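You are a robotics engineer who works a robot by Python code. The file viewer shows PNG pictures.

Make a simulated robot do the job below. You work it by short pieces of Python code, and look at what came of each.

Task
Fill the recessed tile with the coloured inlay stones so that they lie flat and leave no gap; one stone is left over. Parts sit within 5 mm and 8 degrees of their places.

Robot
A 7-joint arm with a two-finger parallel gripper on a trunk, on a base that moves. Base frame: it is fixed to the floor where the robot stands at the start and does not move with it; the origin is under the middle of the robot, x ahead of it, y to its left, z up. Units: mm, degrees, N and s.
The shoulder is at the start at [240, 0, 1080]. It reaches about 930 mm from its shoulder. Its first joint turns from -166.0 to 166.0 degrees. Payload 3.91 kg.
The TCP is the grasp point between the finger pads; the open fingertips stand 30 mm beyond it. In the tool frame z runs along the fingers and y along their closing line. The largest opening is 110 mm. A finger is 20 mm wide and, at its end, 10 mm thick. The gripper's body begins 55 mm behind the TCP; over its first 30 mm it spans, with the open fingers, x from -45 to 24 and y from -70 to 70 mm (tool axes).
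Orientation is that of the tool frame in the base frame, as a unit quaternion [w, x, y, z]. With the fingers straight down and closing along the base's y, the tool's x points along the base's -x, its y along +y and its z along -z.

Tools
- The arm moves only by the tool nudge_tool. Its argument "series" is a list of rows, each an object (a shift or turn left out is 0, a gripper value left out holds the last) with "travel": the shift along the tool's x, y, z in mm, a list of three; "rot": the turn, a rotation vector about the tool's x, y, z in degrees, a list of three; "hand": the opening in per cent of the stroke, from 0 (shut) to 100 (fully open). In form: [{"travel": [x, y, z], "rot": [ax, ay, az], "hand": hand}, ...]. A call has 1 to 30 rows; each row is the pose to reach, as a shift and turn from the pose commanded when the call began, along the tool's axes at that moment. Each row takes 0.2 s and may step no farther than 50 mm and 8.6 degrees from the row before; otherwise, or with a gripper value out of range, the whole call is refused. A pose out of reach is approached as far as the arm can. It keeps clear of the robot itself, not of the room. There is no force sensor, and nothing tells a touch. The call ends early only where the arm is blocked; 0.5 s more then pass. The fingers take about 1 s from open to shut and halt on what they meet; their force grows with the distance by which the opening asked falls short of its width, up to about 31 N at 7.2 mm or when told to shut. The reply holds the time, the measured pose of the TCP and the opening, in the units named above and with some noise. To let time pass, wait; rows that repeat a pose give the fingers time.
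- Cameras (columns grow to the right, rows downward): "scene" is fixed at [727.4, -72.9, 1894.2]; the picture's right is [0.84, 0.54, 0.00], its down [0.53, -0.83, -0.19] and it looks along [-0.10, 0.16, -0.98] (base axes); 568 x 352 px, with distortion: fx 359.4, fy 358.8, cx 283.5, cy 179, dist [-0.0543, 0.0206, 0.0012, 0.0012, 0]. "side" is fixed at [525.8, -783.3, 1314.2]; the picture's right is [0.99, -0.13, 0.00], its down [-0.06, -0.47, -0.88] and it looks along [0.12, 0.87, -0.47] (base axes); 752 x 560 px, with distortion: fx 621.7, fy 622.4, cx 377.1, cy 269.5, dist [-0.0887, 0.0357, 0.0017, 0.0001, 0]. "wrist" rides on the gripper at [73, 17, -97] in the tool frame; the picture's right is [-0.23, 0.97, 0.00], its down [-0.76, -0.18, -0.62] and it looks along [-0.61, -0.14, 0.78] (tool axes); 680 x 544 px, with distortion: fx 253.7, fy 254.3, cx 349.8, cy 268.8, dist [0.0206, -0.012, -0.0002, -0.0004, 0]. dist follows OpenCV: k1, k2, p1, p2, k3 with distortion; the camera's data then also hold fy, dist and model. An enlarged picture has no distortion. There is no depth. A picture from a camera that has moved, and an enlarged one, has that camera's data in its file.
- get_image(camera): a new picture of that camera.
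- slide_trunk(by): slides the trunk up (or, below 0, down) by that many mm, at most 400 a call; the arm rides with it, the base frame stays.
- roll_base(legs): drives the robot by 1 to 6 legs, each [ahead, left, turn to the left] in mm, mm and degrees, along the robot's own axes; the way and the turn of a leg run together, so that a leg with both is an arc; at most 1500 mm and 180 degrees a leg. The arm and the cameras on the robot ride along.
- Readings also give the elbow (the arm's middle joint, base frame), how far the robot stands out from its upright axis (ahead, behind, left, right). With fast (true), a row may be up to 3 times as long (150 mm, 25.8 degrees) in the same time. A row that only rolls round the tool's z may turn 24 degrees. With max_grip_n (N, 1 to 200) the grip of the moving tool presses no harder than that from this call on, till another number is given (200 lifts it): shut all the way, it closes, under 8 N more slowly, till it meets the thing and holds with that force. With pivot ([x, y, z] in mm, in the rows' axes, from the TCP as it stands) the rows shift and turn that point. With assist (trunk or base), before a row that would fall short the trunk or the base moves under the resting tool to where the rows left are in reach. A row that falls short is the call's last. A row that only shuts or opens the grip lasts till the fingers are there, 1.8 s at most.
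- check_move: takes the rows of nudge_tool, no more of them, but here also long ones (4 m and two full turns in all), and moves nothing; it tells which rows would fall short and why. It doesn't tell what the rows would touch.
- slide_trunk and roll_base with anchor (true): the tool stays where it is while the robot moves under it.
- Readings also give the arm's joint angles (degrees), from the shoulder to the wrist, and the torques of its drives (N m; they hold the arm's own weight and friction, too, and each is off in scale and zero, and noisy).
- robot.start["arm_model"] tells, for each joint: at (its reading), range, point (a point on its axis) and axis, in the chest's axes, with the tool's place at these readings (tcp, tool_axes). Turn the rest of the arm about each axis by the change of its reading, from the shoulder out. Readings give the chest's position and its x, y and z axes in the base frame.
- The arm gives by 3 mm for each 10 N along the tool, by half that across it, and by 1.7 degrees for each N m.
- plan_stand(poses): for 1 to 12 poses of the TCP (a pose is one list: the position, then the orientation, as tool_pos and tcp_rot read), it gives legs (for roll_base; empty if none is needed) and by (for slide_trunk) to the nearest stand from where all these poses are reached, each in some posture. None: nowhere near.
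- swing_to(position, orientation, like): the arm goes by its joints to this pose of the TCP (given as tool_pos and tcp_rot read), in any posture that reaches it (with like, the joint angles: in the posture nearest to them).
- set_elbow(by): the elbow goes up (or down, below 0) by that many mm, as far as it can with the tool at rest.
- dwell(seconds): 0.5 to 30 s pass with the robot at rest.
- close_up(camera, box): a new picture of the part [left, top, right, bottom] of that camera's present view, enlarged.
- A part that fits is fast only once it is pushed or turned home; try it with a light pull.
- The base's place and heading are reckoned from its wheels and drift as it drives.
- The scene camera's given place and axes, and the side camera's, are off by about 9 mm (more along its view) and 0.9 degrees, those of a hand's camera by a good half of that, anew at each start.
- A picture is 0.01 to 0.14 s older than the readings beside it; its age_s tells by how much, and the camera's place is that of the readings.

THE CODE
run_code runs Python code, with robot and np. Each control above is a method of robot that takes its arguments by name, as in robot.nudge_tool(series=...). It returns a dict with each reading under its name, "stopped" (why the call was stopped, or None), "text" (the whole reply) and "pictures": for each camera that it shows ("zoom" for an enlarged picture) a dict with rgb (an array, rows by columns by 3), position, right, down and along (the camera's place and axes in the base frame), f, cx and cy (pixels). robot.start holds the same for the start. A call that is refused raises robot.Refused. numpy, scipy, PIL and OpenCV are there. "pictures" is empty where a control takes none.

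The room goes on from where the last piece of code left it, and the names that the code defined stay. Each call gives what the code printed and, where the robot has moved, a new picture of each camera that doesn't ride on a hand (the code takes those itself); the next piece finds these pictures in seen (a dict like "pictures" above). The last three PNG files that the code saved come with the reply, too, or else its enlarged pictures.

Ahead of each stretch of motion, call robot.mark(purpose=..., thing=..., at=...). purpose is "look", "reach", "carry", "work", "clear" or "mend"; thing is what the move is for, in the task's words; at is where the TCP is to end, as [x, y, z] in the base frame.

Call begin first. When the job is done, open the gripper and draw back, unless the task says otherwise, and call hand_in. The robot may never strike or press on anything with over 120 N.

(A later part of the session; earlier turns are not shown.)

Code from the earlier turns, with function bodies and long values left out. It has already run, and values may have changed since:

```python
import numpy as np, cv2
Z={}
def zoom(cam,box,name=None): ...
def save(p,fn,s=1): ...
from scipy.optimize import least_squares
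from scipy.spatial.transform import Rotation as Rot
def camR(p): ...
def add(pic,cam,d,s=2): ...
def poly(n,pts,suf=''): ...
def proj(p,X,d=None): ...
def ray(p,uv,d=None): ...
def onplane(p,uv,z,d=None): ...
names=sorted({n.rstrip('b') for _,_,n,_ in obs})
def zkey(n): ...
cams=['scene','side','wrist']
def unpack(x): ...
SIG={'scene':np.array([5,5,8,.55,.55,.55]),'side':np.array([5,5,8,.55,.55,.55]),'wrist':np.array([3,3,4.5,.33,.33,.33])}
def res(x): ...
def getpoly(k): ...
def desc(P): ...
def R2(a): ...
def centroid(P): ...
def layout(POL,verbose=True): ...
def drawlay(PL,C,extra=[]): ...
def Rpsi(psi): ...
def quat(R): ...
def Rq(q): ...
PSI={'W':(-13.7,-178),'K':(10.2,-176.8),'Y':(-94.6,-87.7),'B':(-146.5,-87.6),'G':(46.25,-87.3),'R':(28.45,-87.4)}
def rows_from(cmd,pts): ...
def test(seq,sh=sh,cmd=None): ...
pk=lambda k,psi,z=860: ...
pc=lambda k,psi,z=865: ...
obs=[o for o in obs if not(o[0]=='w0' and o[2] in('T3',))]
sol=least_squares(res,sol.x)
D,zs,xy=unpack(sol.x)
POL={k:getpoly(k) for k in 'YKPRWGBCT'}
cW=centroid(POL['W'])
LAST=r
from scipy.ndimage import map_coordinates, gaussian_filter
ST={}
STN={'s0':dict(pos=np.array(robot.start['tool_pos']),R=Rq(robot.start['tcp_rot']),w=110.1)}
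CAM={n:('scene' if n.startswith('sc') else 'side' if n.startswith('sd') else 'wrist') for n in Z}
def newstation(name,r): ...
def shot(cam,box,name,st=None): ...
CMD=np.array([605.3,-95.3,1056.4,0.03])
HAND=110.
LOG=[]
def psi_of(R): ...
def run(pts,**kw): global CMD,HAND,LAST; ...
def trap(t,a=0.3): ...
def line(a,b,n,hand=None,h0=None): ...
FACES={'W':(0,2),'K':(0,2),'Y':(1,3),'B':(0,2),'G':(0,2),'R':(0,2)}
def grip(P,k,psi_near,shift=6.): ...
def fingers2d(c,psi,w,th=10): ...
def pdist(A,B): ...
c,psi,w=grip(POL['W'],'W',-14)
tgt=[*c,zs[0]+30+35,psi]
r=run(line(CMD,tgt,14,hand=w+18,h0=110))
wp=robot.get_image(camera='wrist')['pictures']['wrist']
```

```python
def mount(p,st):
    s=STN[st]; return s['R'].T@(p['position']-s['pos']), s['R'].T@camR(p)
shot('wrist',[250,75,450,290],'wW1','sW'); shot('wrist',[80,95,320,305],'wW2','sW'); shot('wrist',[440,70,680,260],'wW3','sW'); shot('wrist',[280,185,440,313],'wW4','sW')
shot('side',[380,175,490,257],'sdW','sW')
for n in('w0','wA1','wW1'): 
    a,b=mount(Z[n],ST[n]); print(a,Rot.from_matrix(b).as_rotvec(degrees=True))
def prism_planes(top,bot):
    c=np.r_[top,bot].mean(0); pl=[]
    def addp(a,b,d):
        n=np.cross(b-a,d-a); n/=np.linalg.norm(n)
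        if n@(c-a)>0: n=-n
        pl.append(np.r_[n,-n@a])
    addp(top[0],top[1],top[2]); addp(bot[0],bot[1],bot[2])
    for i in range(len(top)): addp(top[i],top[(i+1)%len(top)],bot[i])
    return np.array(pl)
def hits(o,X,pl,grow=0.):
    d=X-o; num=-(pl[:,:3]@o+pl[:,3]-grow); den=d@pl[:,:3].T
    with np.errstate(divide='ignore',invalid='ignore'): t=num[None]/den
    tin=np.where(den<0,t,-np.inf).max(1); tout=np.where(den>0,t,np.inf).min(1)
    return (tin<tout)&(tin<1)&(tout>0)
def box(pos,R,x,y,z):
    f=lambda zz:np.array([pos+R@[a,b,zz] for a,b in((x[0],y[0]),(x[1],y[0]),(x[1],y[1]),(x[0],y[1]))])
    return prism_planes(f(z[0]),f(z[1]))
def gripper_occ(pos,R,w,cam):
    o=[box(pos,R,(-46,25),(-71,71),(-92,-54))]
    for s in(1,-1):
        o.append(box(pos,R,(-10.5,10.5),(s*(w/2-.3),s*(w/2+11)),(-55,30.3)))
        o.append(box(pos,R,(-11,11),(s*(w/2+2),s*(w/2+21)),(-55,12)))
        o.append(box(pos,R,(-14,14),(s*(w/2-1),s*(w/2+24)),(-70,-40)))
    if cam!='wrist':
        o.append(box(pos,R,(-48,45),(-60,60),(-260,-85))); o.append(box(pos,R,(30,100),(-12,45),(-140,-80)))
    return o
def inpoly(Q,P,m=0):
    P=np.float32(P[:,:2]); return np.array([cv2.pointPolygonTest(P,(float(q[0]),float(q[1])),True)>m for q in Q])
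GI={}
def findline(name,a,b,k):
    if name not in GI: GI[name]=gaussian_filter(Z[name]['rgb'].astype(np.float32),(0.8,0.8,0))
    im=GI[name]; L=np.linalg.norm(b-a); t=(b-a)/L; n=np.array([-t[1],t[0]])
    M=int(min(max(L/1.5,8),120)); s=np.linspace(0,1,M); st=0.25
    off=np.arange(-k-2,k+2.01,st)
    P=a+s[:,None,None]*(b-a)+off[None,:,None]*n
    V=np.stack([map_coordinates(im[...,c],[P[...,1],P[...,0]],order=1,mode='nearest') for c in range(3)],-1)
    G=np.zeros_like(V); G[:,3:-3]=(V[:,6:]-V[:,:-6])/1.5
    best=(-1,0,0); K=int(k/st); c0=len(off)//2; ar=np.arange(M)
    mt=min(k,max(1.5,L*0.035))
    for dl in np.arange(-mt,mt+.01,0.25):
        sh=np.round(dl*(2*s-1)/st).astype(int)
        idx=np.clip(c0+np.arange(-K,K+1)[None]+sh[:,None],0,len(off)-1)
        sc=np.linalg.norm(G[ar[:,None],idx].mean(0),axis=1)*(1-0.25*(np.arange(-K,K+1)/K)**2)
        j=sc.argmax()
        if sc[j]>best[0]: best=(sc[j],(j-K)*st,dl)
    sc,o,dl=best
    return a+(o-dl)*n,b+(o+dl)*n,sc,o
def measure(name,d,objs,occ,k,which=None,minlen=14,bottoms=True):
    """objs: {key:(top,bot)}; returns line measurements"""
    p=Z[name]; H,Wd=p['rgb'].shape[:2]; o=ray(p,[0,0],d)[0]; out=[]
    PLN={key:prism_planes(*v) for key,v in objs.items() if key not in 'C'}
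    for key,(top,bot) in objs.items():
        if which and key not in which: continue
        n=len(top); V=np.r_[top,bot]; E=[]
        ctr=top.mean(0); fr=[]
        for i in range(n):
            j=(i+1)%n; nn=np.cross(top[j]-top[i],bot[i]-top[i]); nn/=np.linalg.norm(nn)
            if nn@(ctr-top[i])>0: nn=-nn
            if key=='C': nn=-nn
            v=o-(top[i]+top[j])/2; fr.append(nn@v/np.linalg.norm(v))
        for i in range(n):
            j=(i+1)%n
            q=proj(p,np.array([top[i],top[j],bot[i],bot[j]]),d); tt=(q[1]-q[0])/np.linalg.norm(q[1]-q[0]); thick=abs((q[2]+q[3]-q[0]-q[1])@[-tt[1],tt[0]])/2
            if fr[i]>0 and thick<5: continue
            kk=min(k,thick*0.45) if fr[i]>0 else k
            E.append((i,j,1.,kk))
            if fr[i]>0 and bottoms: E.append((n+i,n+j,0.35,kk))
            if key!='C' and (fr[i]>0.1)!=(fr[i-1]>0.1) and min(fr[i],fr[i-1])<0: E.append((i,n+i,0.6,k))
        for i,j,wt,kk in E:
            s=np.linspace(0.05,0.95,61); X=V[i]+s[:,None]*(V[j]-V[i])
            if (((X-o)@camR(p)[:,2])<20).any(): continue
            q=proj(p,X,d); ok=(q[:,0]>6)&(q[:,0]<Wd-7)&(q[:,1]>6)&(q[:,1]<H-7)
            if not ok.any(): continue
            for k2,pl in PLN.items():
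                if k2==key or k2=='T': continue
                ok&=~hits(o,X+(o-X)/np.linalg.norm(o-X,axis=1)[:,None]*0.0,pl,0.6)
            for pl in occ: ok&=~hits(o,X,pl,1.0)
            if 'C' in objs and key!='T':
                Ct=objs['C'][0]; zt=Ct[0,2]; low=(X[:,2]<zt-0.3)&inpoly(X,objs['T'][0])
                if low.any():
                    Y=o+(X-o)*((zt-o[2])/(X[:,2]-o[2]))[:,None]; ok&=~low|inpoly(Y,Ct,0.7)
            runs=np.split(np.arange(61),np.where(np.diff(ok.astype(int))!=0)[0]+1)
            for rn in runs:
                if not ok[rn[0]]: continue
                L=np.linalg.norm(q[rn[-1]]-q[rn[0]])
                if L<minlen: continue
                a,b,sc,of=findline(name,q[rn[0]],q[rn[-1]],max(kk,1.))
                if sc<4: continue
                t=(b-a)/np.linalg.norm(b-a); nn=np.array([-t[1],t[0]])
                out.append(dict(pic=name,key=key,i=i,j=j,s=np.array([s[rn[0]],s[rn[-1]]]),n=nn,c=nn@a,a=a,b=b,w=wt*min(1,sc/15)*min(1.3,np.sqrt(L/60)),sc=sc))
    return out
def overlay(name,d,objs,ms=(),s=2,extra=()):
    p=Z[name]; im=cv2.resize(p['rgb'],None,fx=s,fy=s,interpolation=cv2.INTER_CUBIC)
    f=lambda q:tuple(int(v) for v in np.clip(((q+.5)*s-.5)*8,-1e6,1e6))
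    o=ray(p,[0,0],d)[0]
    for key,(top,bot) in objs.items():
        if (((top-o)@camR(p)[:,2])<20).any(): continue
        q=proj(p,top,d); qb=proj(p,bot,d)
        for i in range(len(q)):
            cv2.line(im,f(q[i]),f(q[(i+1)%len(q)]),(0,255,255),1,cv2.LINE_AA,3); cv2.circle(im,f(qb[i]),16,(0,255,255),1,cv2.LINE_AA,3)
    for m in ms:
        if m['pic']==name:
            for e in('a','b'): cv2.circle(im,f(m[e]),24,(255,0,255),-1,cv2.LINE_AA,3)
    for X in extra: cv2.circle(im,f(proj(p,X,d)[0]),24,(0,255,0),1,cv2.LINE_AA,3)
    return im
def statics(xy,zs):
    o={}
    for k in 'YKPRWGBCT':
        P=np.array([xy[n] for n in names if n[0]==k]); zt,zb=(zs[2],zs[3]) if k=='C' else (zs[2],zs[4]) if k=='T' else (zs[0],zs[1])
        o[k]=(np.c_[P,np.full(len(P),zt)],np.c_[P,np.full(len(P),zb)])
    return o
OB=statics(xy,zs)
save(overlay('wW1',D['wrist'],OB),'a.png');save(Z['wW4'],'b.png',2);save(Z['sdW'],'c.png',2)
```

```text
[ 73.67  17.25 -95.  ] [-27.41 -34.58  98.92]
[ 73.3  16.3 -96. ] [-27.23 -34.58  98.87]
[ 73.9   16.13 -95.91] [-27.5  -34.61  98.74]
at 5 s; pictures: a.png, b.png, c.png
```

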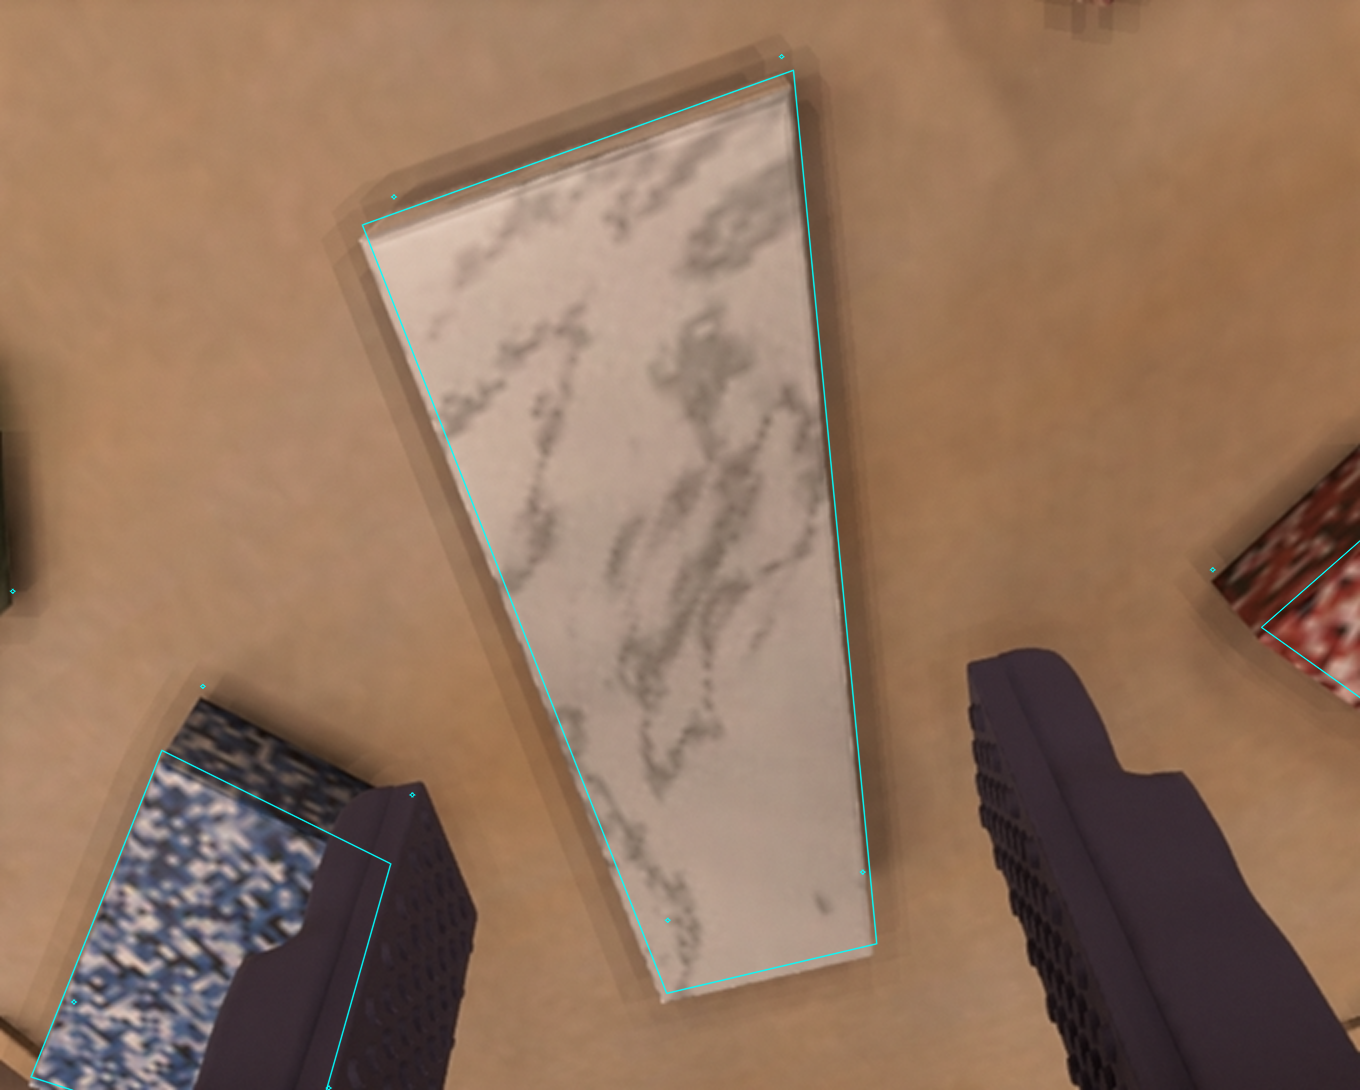

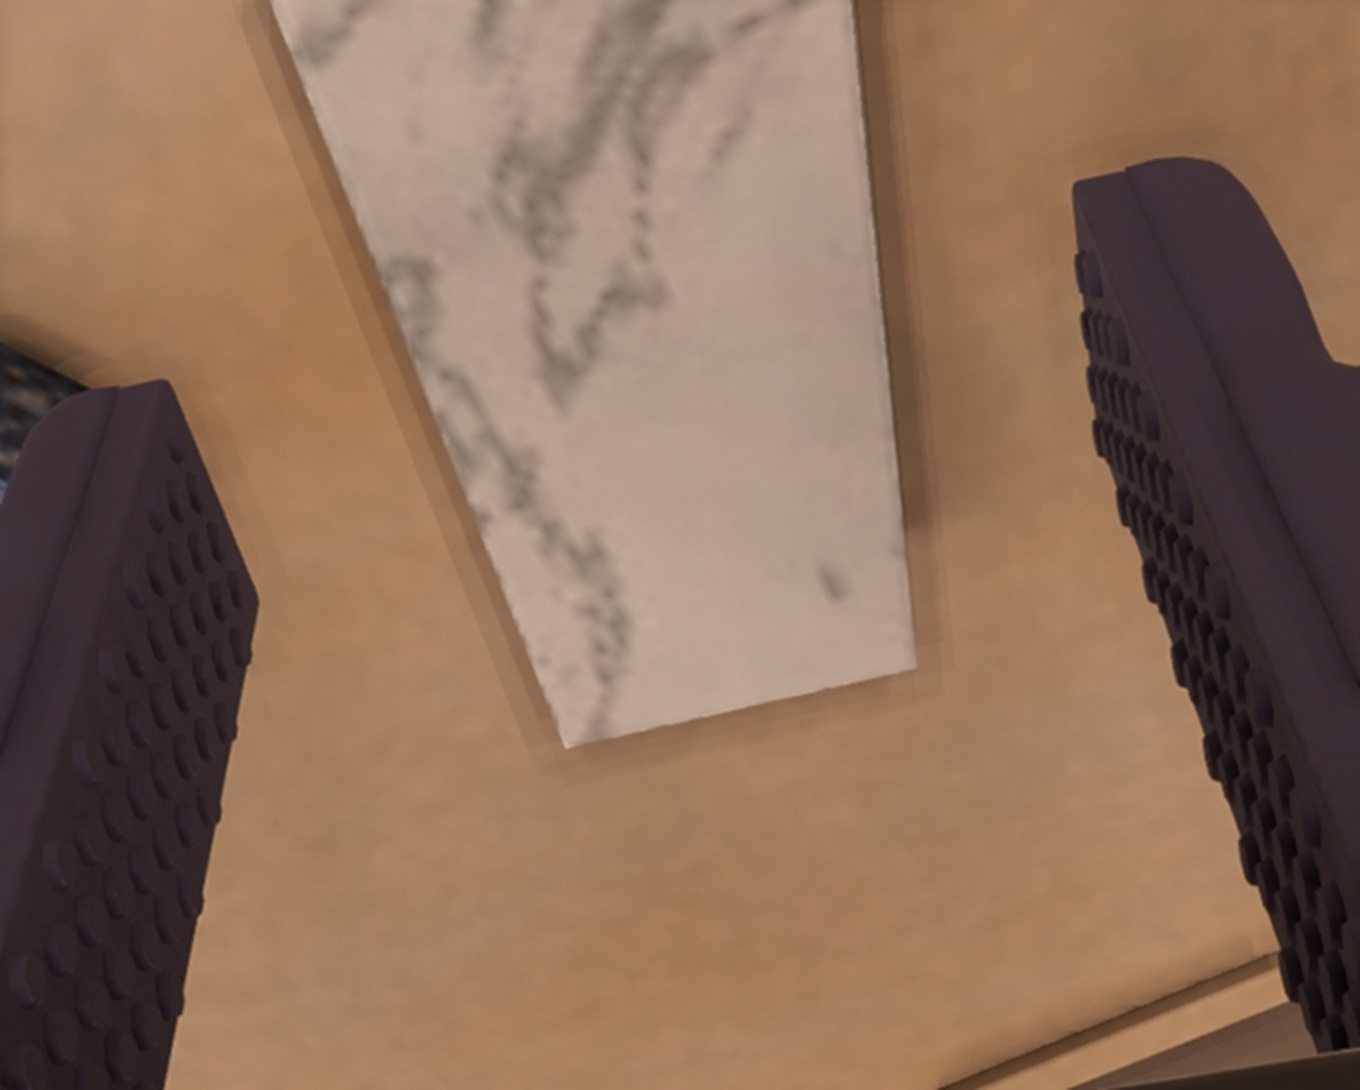

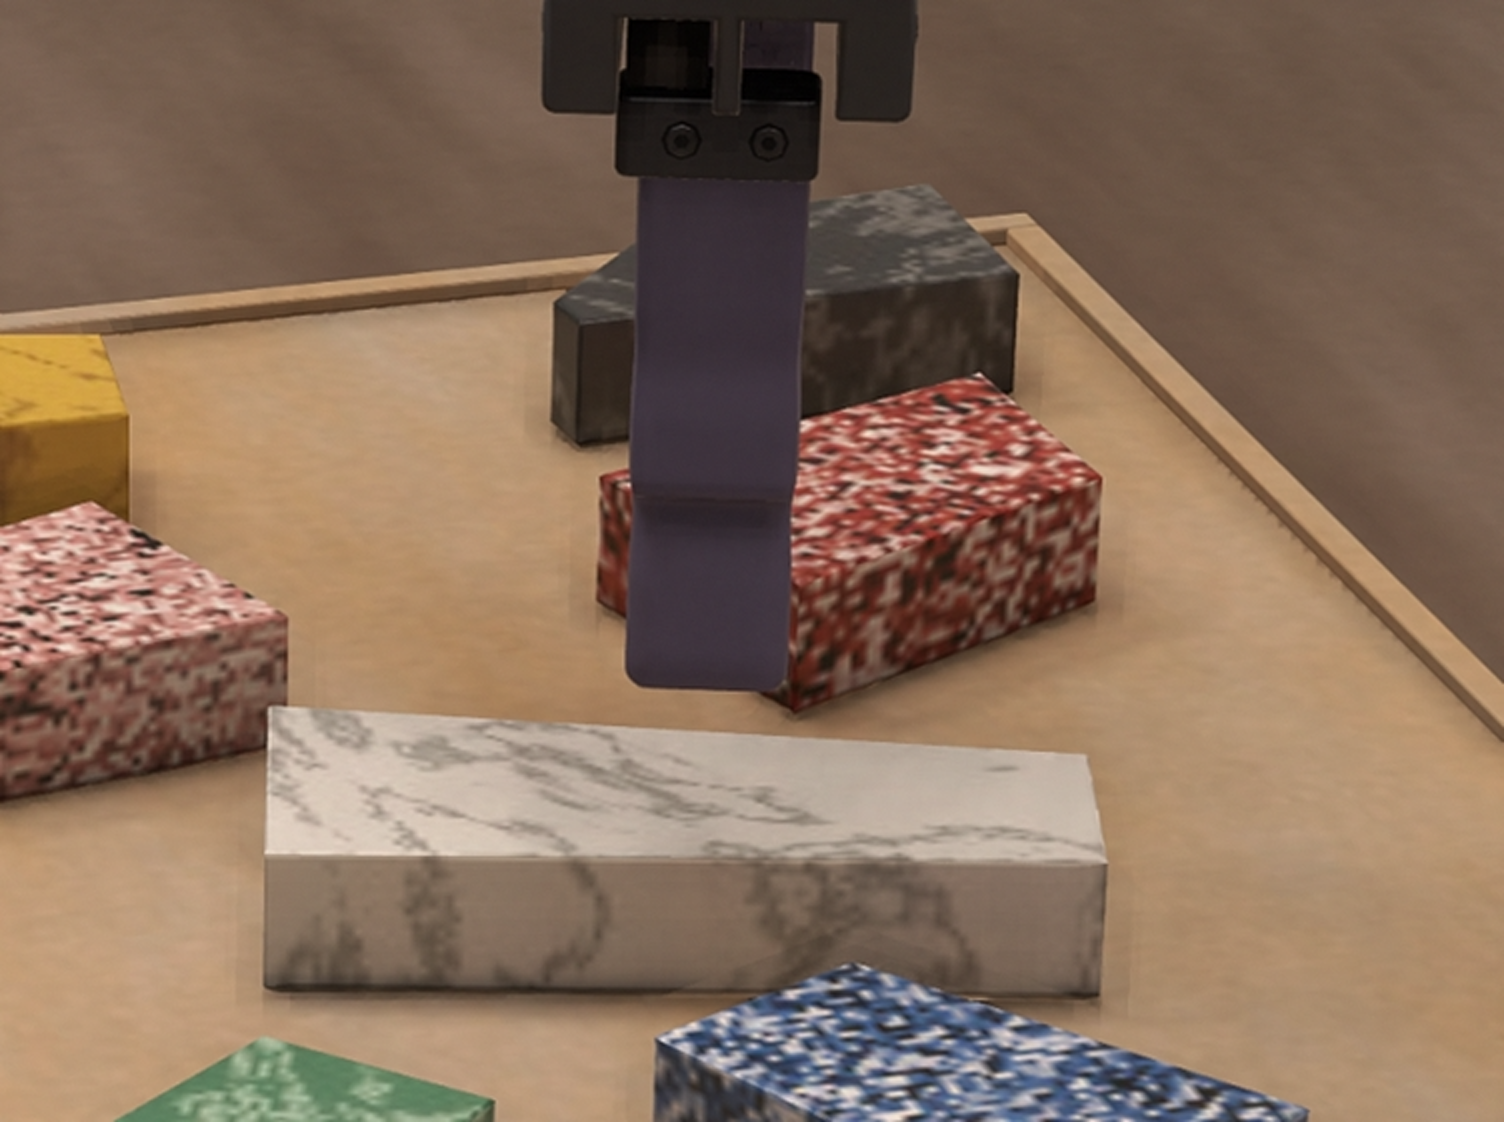

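```python
STCAM={'s0':'w0','sA':'wA1','sW':'wW1'}
def nominal():
    ms=[mount(Z[n],s) for s,n in STCAM.items()]
    return np.mean([m[0] for m in ms],0),Rot.from_matrix(np.array([m[1] for m in ms])).mean().as_matrix()
MP,MR=nominal()
def compose(d1,d2): # camera-frame corrections: first d1 then d2
    R1=Rot.from_rotvec(np.radians(d1[3:]));R2_=Rot.from_rotvec(np.radians(d2[3:]))
    return np.r_[d1[:3]+R1.apply(d2[:3]),np.degrees((R1*R2_).as_rotvec())]
def toolpose(st,e=np.zeros(6)):
    p=Z[STCAM[st]]; R=camR(p); pos=p['position']+R@e[:3]; R=R@Rot.from_rotvec(np.radians(e[3:])).as_matrix()
    Rt=R@MR.T; return pos-Rt@MP,Rt
FOBS=[('wA3',(606,410),1,1),('wA3',(598,765),-1,1),('wA4',(677,373),1,-1),('wA4',(832,660),-1,-1),('wW4',(1073,182),1,1),('wW4',(165,378),1,-1),('wW4',(260,600),-1,-1),('sdA',(507,656),1,1)]
FOUT=[('sdA',(705,1037),-1),('sdW',(707,688),-1),('sdF',(738,1033),-1)]
ST['sdF']='s0'
for n in Z: ST.setdefault(n,None)
E={s:np.zeros(6) for s in STCAM}; FP=np.array([9.5,0.5,8.])
def dof(name,D_=None,E_=None):
    D_=D if D_ is None else D_; E_=E if E_ is None else E_
    return compose(E_[ST[name]],D_['wrist']) if CAM[name]=='wrist' else D_[CAM[name]]
def group(ms):
    g={}
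    for m in ms: g.setdefault(m['pic'],[]).append(m)
    return g
def edgeres(name,ms,V,d):
    X=np.concatenate([V[m['key']][m['i']]+m['s'][:,None]*(V[m['key']][m['j']]-V[m['key']][m['i']]) for m in ms])
    q=proj(Z[name],X,d).reshape(-1,2,2)
    n=np.array([m['n'] for m in ms]);c=np.array([m['c'] for m in ms]);w=np.array([m['w'] for m in ms])
    return ((np.einsum('ijk,ik->ij',q,n)-c[:,None])*w[:,None]).ravel()
def BA(ms,manual=False):
    global D,zs,xy,E,FP,OB
    sts=list(STCAM); G=group(ms); n0=23+2*len(names)
    def un(x):
        D_,z_,xy_=unpack(x); return D_,z_,xy_,{s:x[n0+6*i:n0+6*i+6] for i,s in enumerate(sts)},x[-3:]
    def f(x):
        D_,z_,xy_,E_,F_=un(x); V={k:np.r_[a,b] for k,(a,b) in statics(xy_,z_).items()}; r=[]
        for name,mm in G.items(): r.append(edgeres(name,mm,V,dof(name,D_,E_))/0.5)
        if manual:
            for pic,c,n,uv in manual: r.append((proj(Z[pic],np.r_[xy_[n.rstrip('b')],z_[zkey(n)]],dof(pic,D_,E_))[0]-uv)/1.0)
        for pic,uv,sx,sy in FOBS:
            tp,Rt=toolpose(ST[pic],E_[ST[pic]]); X=tp+Rt@[sx*F_[0],sy*(STN[ST[pic]]['w']/2+F_[1]),30]
            r.append((proj(Z[pic],X,dof(pic,D_,E_))[0]-((np.array(uv)+.5)/2-.5))/1.5)
        for pic,uv,sy in FOUT:
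            tp,Rt=toolpose(ST[pic],E_[ST[pic]]); X=tp+Rt@[0,sy*(STN[ST[pic]]['w']/2+F_[2]),30]
            r.append((proj(Z[pic],X,dof(pic,D_,E_))[0]-((np.array(uv)+.5)/2-.5))/1.5)
        for c in cams: r.append(D_[c]/SIG[c])
        for s in sts: r.append(E_[s]/(np.array([2,2,2,.25,.25,.25]) if s=='s0' else np.array([.4,.4,.4,.1,.1,.1])))
        r.append((F_-[9.5,0.5,8])/[1,.6,1.5])
        return np.concatenate(r)
    x0=np.r_[np.concatenate([D[c] for c in cams]),zs,np.concatenate([xy[n] for n in names]),np.concatenate([E[s] for s in sts]),FP]
    s=least_squares(f,x0,loss='soft_l1',f_scale=2.0,max_nfev=25,x_scale='jac')
    D,zs,xy,E,FP=un(s.x); OB=statics(xy,zs)
    print('rms',np.sqrt(np.mean(s.fun**2)),'med',np.median(np.abs(s.fun)),len(s.fun))
    return s
add('wW1','wrist',{'W3':(359,240),'W0':(787,94),'W1':(872,955),'W2':(662,1003),'B0b':(202,698),'R3b':(1213,581)})
s=BA([],manual=obs)
print(D,zs,E,FP)
def occ_for(name):
    st=ST[name]
    if st is None: return []
    tp,Rt=toolpose(st,E[st]); return gripper_occ(tp,Rt,STN[st]['w'],CAM[name])
ST['sd3']=ST['sd4']='sA'
BAP=['sc1','sc2','sc3','sc4','sd1','sd2','sd3','sd4','sd5','w0','w1','wA1','wA2','wA4','wW1','wW2','wW3','wW4']
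for k in (5,2.5):
    MS=[m for n in BAP for m in measure(n,dof(n),OB,occ_for(n),k)]
    s=BA(MS)
print(D,zs,E,FP)
save(overlay('wW2',dof('wW2'),OB,MS),'a.png');save(overlay('wA1',dof('wA1'),OB,MS),'b.png');save(overlay('sd1',dof('sd1'),OB,MS),'c.png')
```

```text
rms 0.3870952753291212 med 0.21905849468538463 307
{'scene': array([-1.02, -0.76, -1.71, -0.73, -0.29, -0.17]), 'side': array([-0.35,  1.02, -2.01,  0.2 , -0.1 ,  0.57]), 'wrist': array([-2.3 ,  1.44, -4.63, -0.18, -0.  ,  0.16])} [831.17 811.14 830.25 820.88 801.43] {'s0': array([-0.64,  0.45,  0.42, -0.07,  0.07,  0.12]), 'sA': array([ 0.03,  0.06, -0.04, -0.01, -0.  ,  0.02]), 'sW': array([-0.01, -0.08,  0.03,  0.01, -0.01, -0.01])} [9.73 0.88 8.08]
rms 1.3928072501246673 med 0.5155418456107554 755
rms 1.1374234270563306 med 0.43315041414262717 777
{'scene': array([-3.28, -2.22, -2.88, -0.83, -0.18, -0.2 ]), 'side': array([-0.56,  1.02, -4.  ,  0.18, -0.08,  0.51]), 'wrist': array([-2.76,  1.19, -4.55, -0.28,  0.16,  0.2 ])} [831.08 810.   830.16 820.94 801.31] {'s0': array([-0.74,  0.6 ,  0.45, -0.01, -0.06,  0.03]), 'sA': array([ 0.02,  0.05,  0.03, -0.05,  0.09,  0.05]), 'sW': array([ 0.01, -0.07, -0.03,  0.03, -0.08, -0.01])} [9.74 0.84 8.53]
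at 5 s; pictures: a.png, b.png, c.png
```

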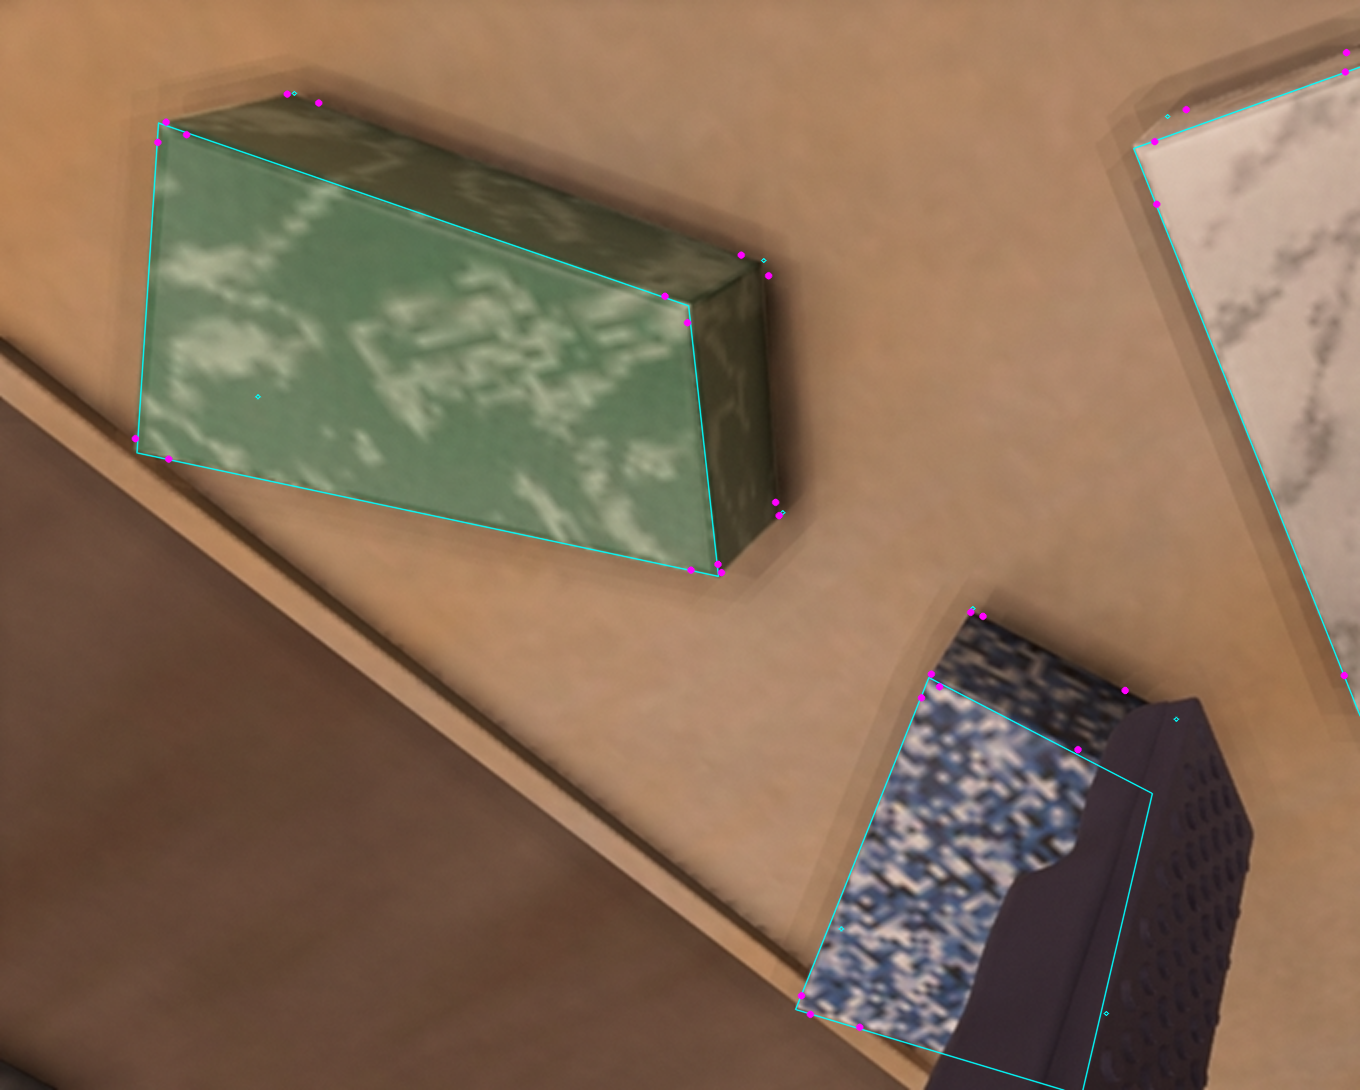

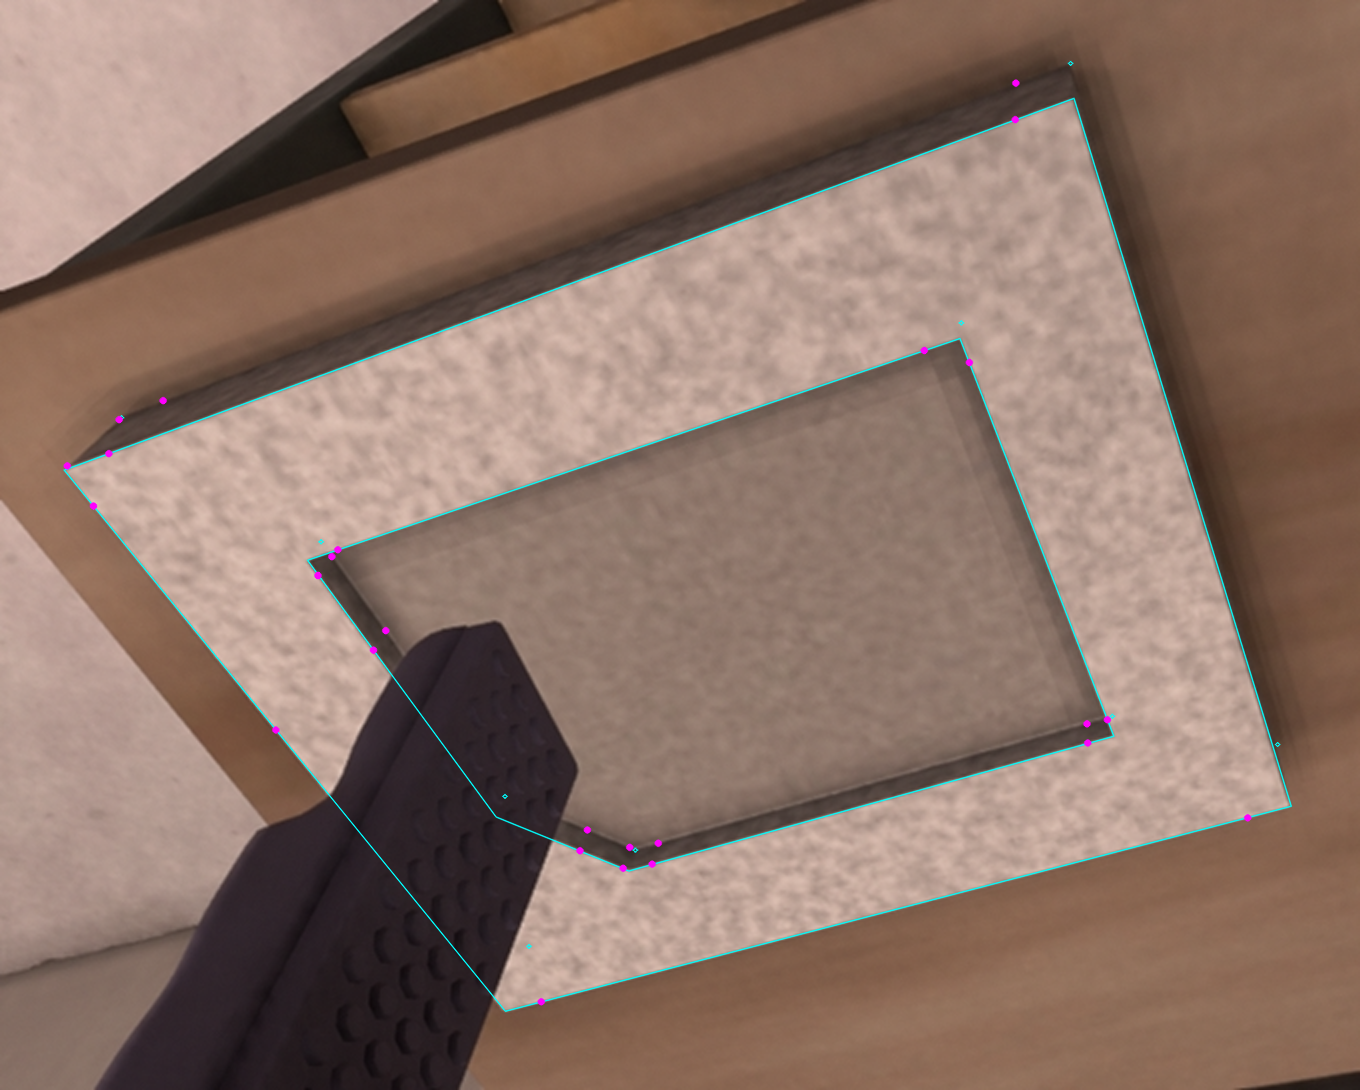

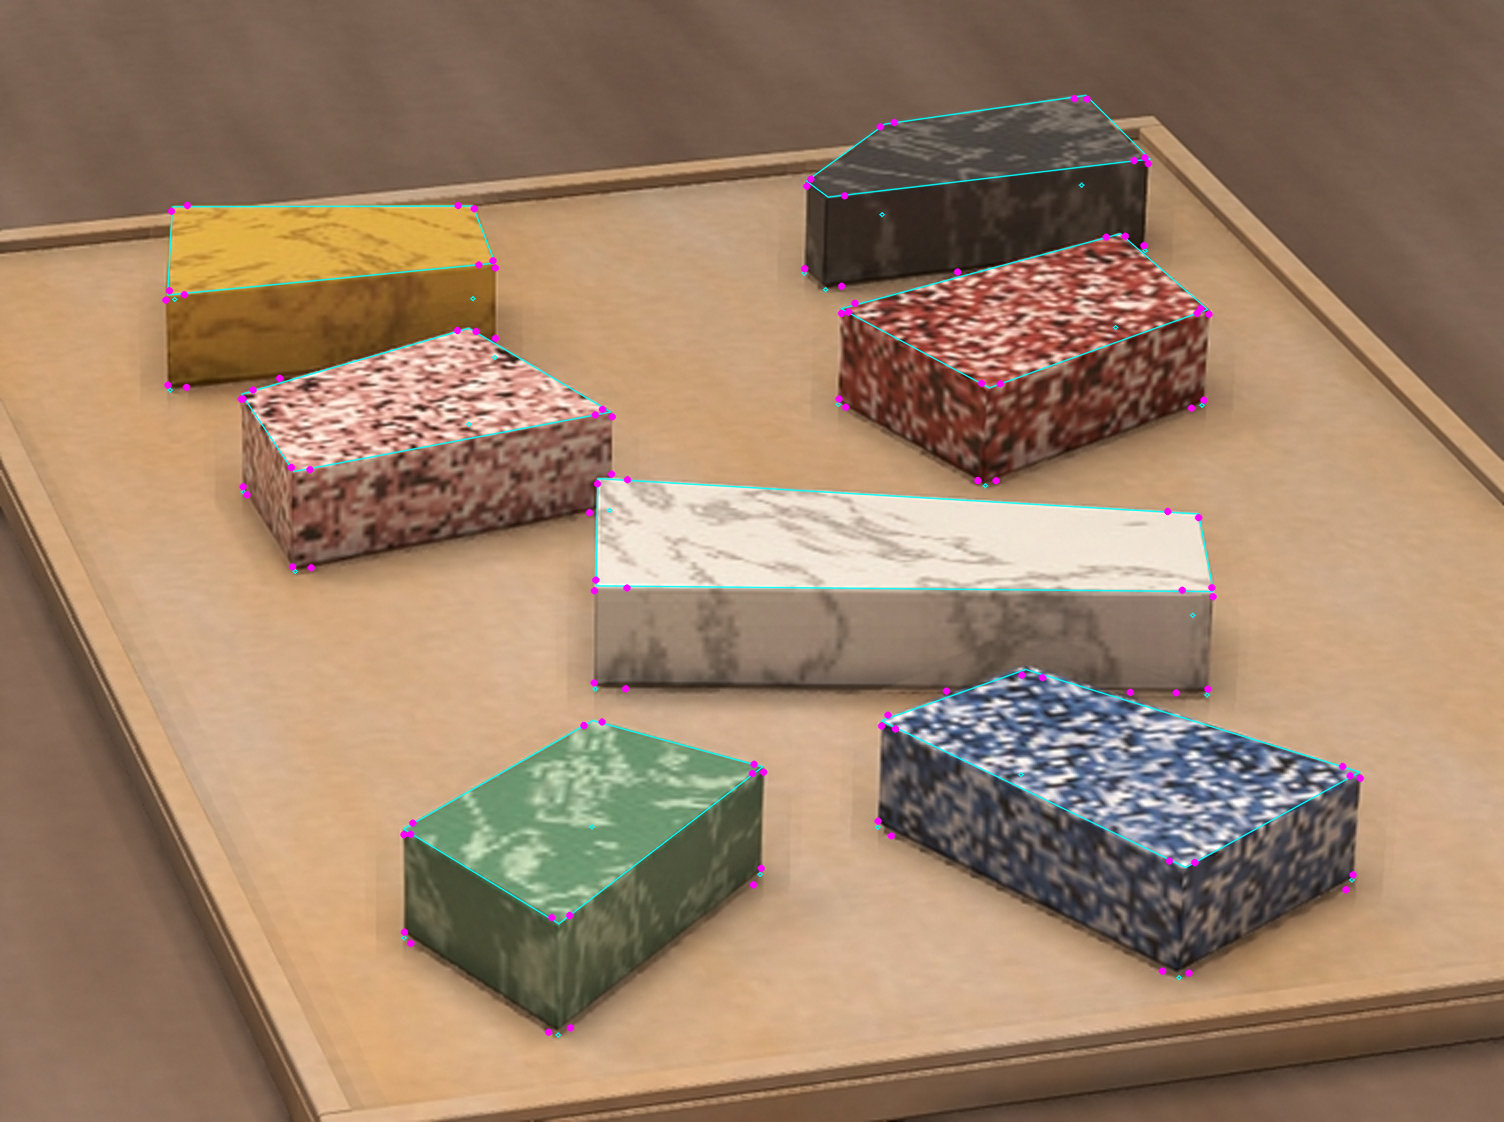

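```python
def meas_all(pics,k): return [m for n in pics for m in measure(n,dof(n),OB,occ_for(n),k,bottoms=False)]
MS=meas_all(BAP,2.5); s=BA(MS,manual=obs)
print(D,zs,E,FP)
POL={k:getpoly(k) for k in 'YKPRWGBCT'}
TG,PL,S=layout(POL); print(TG)
for k in 'YKRWGBC':
    L,ang,a,A=desc(POL[k]); print(k,centroid(POL[k]),L,ang,a[0])
tp,Rt=toolpose('sW',E['sW']); print('tool',tp,psi_of(Rt),np.degrees(Rt[:2,2]),'cmd',CMD)
print(grip(POL['W'],'W',-14))
```

```text
rms 1.0920220297110799 med 0.4440802951072511 847
{'scene': array([-3.69, -2.3 , -2.91, -0.83, -0.16, -0.2 ]), 'side': array([-0.56,  1.09, -3.97,  0.18, -0.09,  0.53]), 'wrist': array([-2.8 ,  1.24, -4.53, -0.26,  0.17,  0.21])} [831.1  810.86 830.07 820.67 801.23] {'s0': array([-0.87,  0.67,  0.34,  0.01, -0.07,  0.05]), 'sA': array([ 0.03,  0.07,  0.05, -0.04,  0.1 ,  0.05]), 'sW': array([ 0.01, -0.09, -0.04,  0.03, -0.08,  0.  ])} [9.74 0.83 8.47]
gaps [1.4  1.41] res [ 0.16 -0.05  0.07 -0.1   0.04 -0.08  0.08 -0.26 -0.27  0.14 -0.26  0.26  0.03  0.19 -0.21 -0.04  0.26 -0.12  0.06 -0.18  0.4  -0.14  0.24 -0.04
  0.   -0.09  0.09 -0.24 -0.26  0.16 -0.35  0.28 -0.13 -0.14 -0.02  0.21 -0.05  0.34]
{'W': array([ 715.37, -141.56, -164.15]), 'K': array([ 738.49, -266.85,  172.48]), 'G': array([ 685.1 , -260.85, -133.93]), 'R': array([ 683.91, -195.78, -115.81]), 'Y': array([ 738.15, -184.99,    7.07]), 'B': array([ 744.17, -227.01,   58.65])}
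Y [671.01 411.08] [63.78 32.76 69.09 48.81] [89.1  97.23 96.42 77.24] -8.173932554790442
K [819.53 443.87] [48.23 40.26 73.34 10.13 38.66] [139.92  84.02  92.04  96.44 127.58] 12.63071852186998
R [810.43 353.08] [72.42 43.41 61.88 49.06] [ 90.27  75.07 111.53  83.13] 25.224445220322792
W [756.67 247.  ] [114.06  34.5  113.17  48.45] [82.92 97.05 89.97 90.06] -17.03153126478613
G [682.75 146.11] [53.11 34.34 67.98 43.06] [104.32  96.34  90.07  69.27] 43.04784733205365
B [778.43 151.4 ] [34.12 68.48 48.81 73.33] [ 87.3  104.91  83.42  84.37] 29.340436882537933
C [ 717.39 -203.19] [115.96 145.59  39.14  86.11 170.77] [ 90.07  89.96 130.1  139.94  89.94] 5.736003499582568
tool [763.46 246.88 893.04] -13.392079134819308 [-0.21 -0.24] cmd [763.47 247.58 892.95 -13.47]
(array([762.49, 245.52]), np.float64(-13.519227058929824), np.float64(42.276381416376175))
at 5 s; pictures: none, as the robot has not moved
```

```python
def station(name,box=(250,130,450,290)):
    newstation(name,LAST); shot('wrist',box,'w'+name,name); STCAM2[name]='w'+name; STCAM[name]='w'+name; E[name]=np.zeros(6)
    tp,Rt=toolpose(name); print('station',name,'tool',tp,'psi %.2f'%psi_of(Rt),'tilt',np.degrees(Rt[:2,2]),'minus cmd',tp-CMD[:3],'%.2f'%(((psi_of(Rt)-CMD[3])+180)%360-180))
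    return tp,Rt
STCAM2={}
c,psi,w=grip(POL['W'],'W',-14)
tgt=np.array([c[0],c[1]+0.6,zs[0]+22,psi-0.05])
pts=line(CMD,tgt,5)
pts+=[[*tgt,0]]
r=run(pts)
tp,Rt=station('gW',(240,110,470,294))
shot('side',[380,175,490,257],'sdgW','gW')
save(overlay('wgW',dof('wgW'),{'W':OB['W']}),'a.png');save(overlay('sdgW',dof('sdgW'),{'W':OB['W']},extra=[tp+Rt@[x,-r['width']/2-8.5,30] for x in(-10,10)]),'b.png')
```

```text
t 7.3 stopped None cmd [762.49 246.12 853.1  -13.57] meas [763.5, 246.3, 853.9] psi -13.55 tilt [-0.03 -0.23] w 41.8 q [33.3, 101.7, -100.6, 114.9, -83.7, 75.8, -86.7]
station gW tool [762.69 246.59 854.56] psi -13.45 tilt [ 0.03 -0.11] minus cmd [0.21 0.46 1.46] 0.12
at 7 s; pictures: scene, side, a.png, b.png
```

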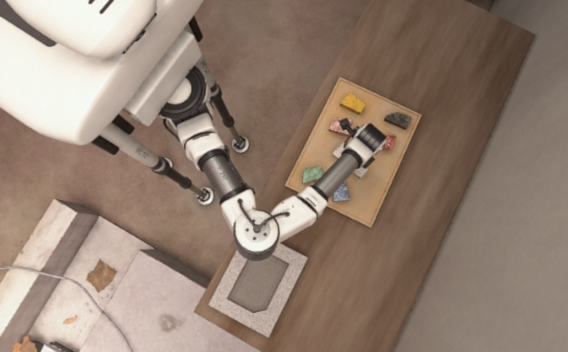

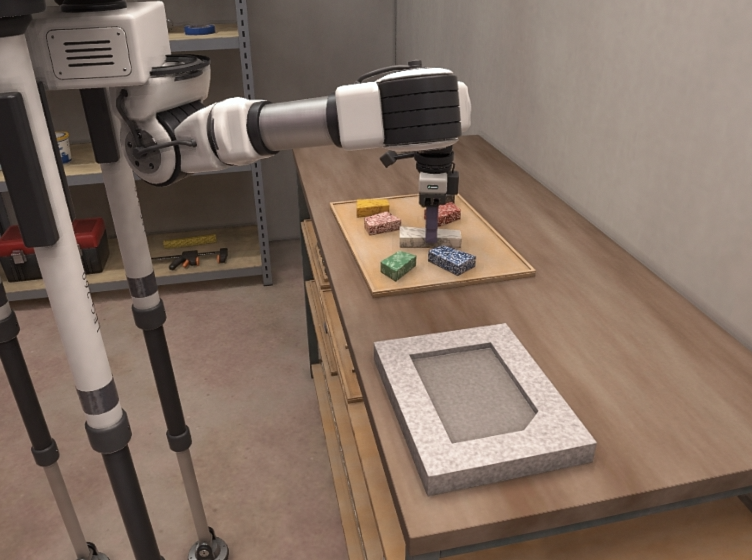

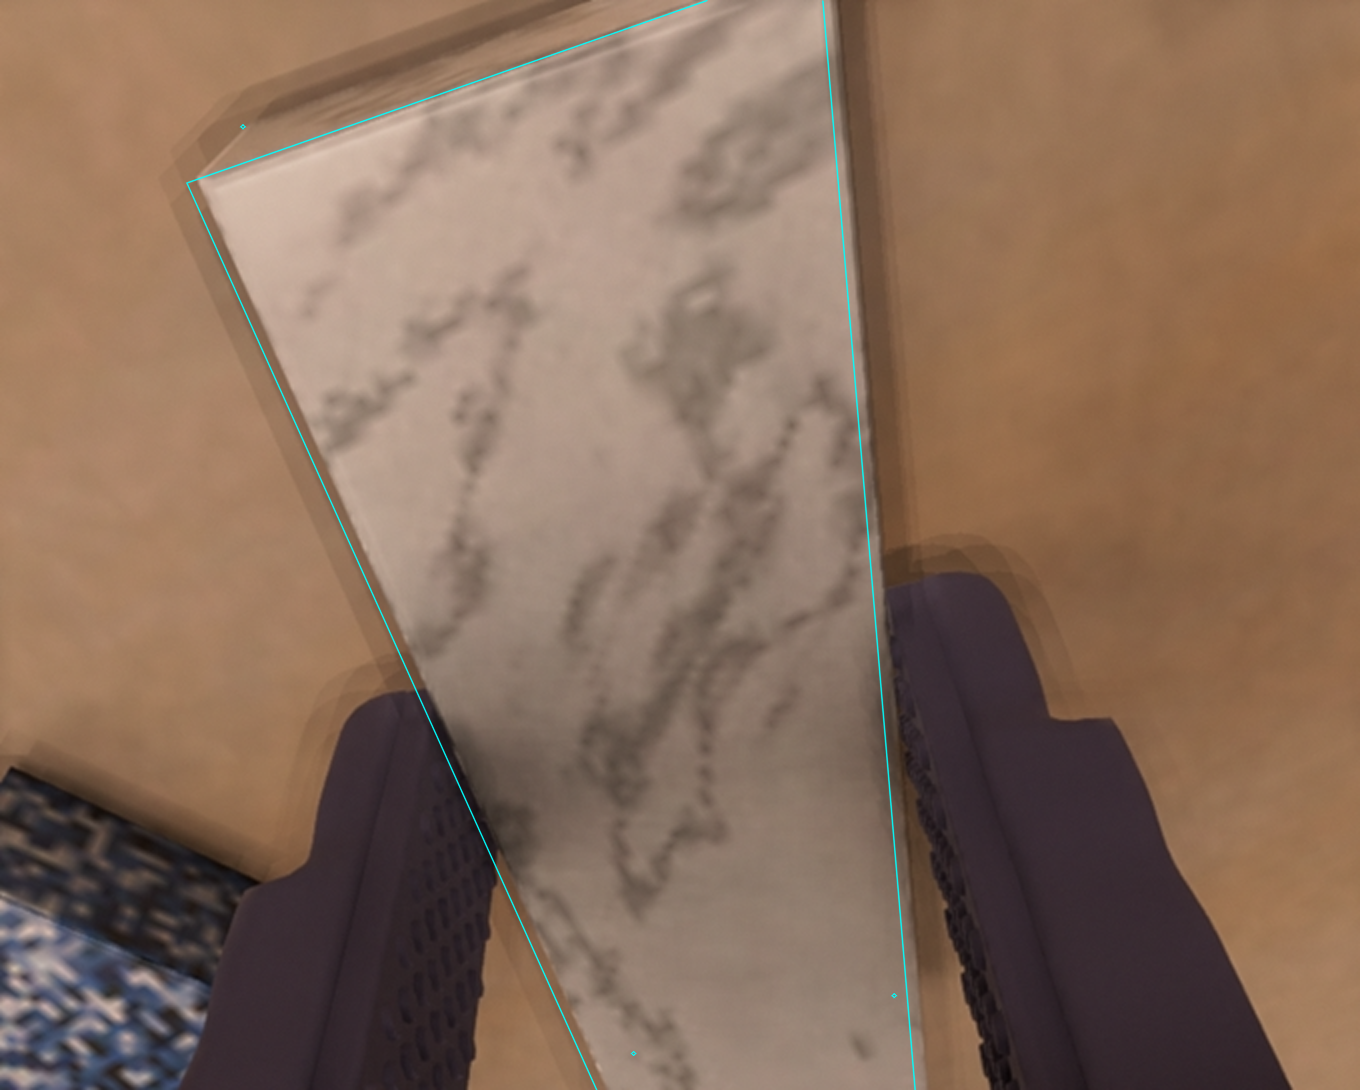

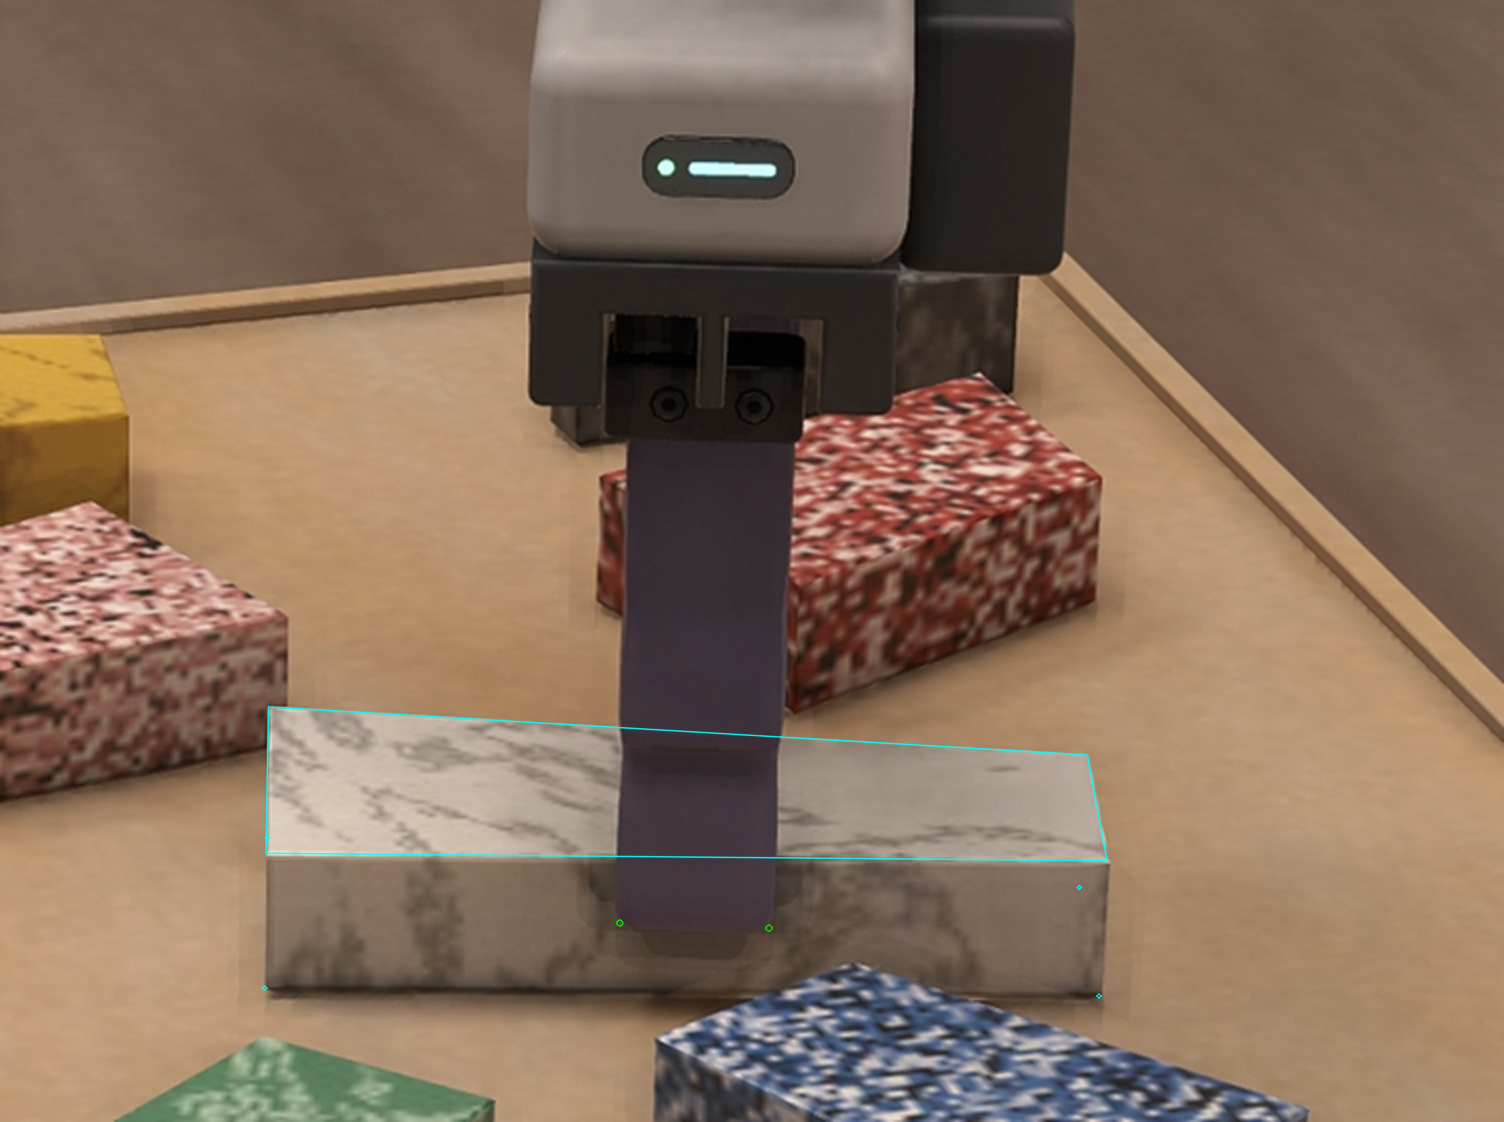

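```python
def arc(a,b,zh,n,hand=None,nu=5,nd=6,t0=1.5,t1=1.0,h_from=3,acc=0.28):
    a=np.array(a[:4],float);b=np.array(b[:4],float); pts=[]
    for i in range(1,n+1):
        s=trap((i-t0)/(n-t0-t1),acc); p=a+(b-a)*s
        p[2]=a[2]+(zh-a[2])*trap(i/nu,0.35)+(b[2]-zh)*trap((i-(n-nd))/nd,0.45)
        h=None
        if hand is not None and i>=h_from: h=HAND+(hand-HAND)*min(1,(i-h_from+1)/3)
        pts.append([*p,h])
    return pts
def steps(pts):
    P=np.array([CMD]+[p[:4] for p in pts],float); d=np.diff(P,axis=0)
    return np.linalg.norm(d[:,:3],axis=1).max(),np.abs(d[:,3]).max()
aC=np.radians(desc(POL['C'])[2][0]); U=np.array([np.cos(aC),np.sin(aC)]); Vv=np.array([-U[1],U[0]])
def place_cmd(k,rot,off):
    xyT=TG[k][:2]+R2(rot)@(CMD[:2]-centroid(POL[k]))+off[0]*U+off[1]*Vv
    return xyT,CMD[3]+rot
xyT,psiT=place_cmd('W',TG['W'][2],(0,-2.5))
zT=CMD[2]+(zs[2]+6-zs[1])
pts=arc(CMD,[*xyT,zT,psiT],CMD[2]+70,22)
print(steps(pts),xyT,psiT,zT)
robot.mark(purpose='carry',thing='white inlay stone',at=[float(xyT[0]),float(xyT[1]),float(CMD[2]+zs[3]-zs[1])])
try: r=run(pts)
except robot.Refused as e:
    print('refused',e)
    pts=arc(CMD,[*xyT,zT,psiT],CMD[2]+70,27,acc=0.18); print(steps(pts)); r=run(pts)
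tp,Rt=station('hW',(215,90,485,306))
shot('side',[395,300,535,405],'sdhW','hW')
save(Z['whW'],'a.png',2);save(Z['sdhW'],'b.png',2)
```

```text
(np.float64(28.094234635900285), np.float64(11.691755428955489)) [ 709.79 -144.79] -177.72147328146468 878.3043503023207
refused row 7 steps farther than a row can; nothing moved
(np.float64(21.993785482118952), np.float64(8.170843515307865))
t 13.0 stopped None cmd [ 709.79 -144.79  878.3  -177.72] meas [709.6, -144.8, 878.0] psi -177.59 tilt [-0.    0.11] w 41.8 q [90.1, 107.2, -99.9, 120.0, -79.4, 73.0, 24.4]
station hW tool [ 708.48 -146.55  877.23] psi -177.44 tilt [-0.02  0.18] minus cmd [-1.31 -1.77 -1.07] 0.28
at 13 s; pictures: scene, side, a.png, b.png
```

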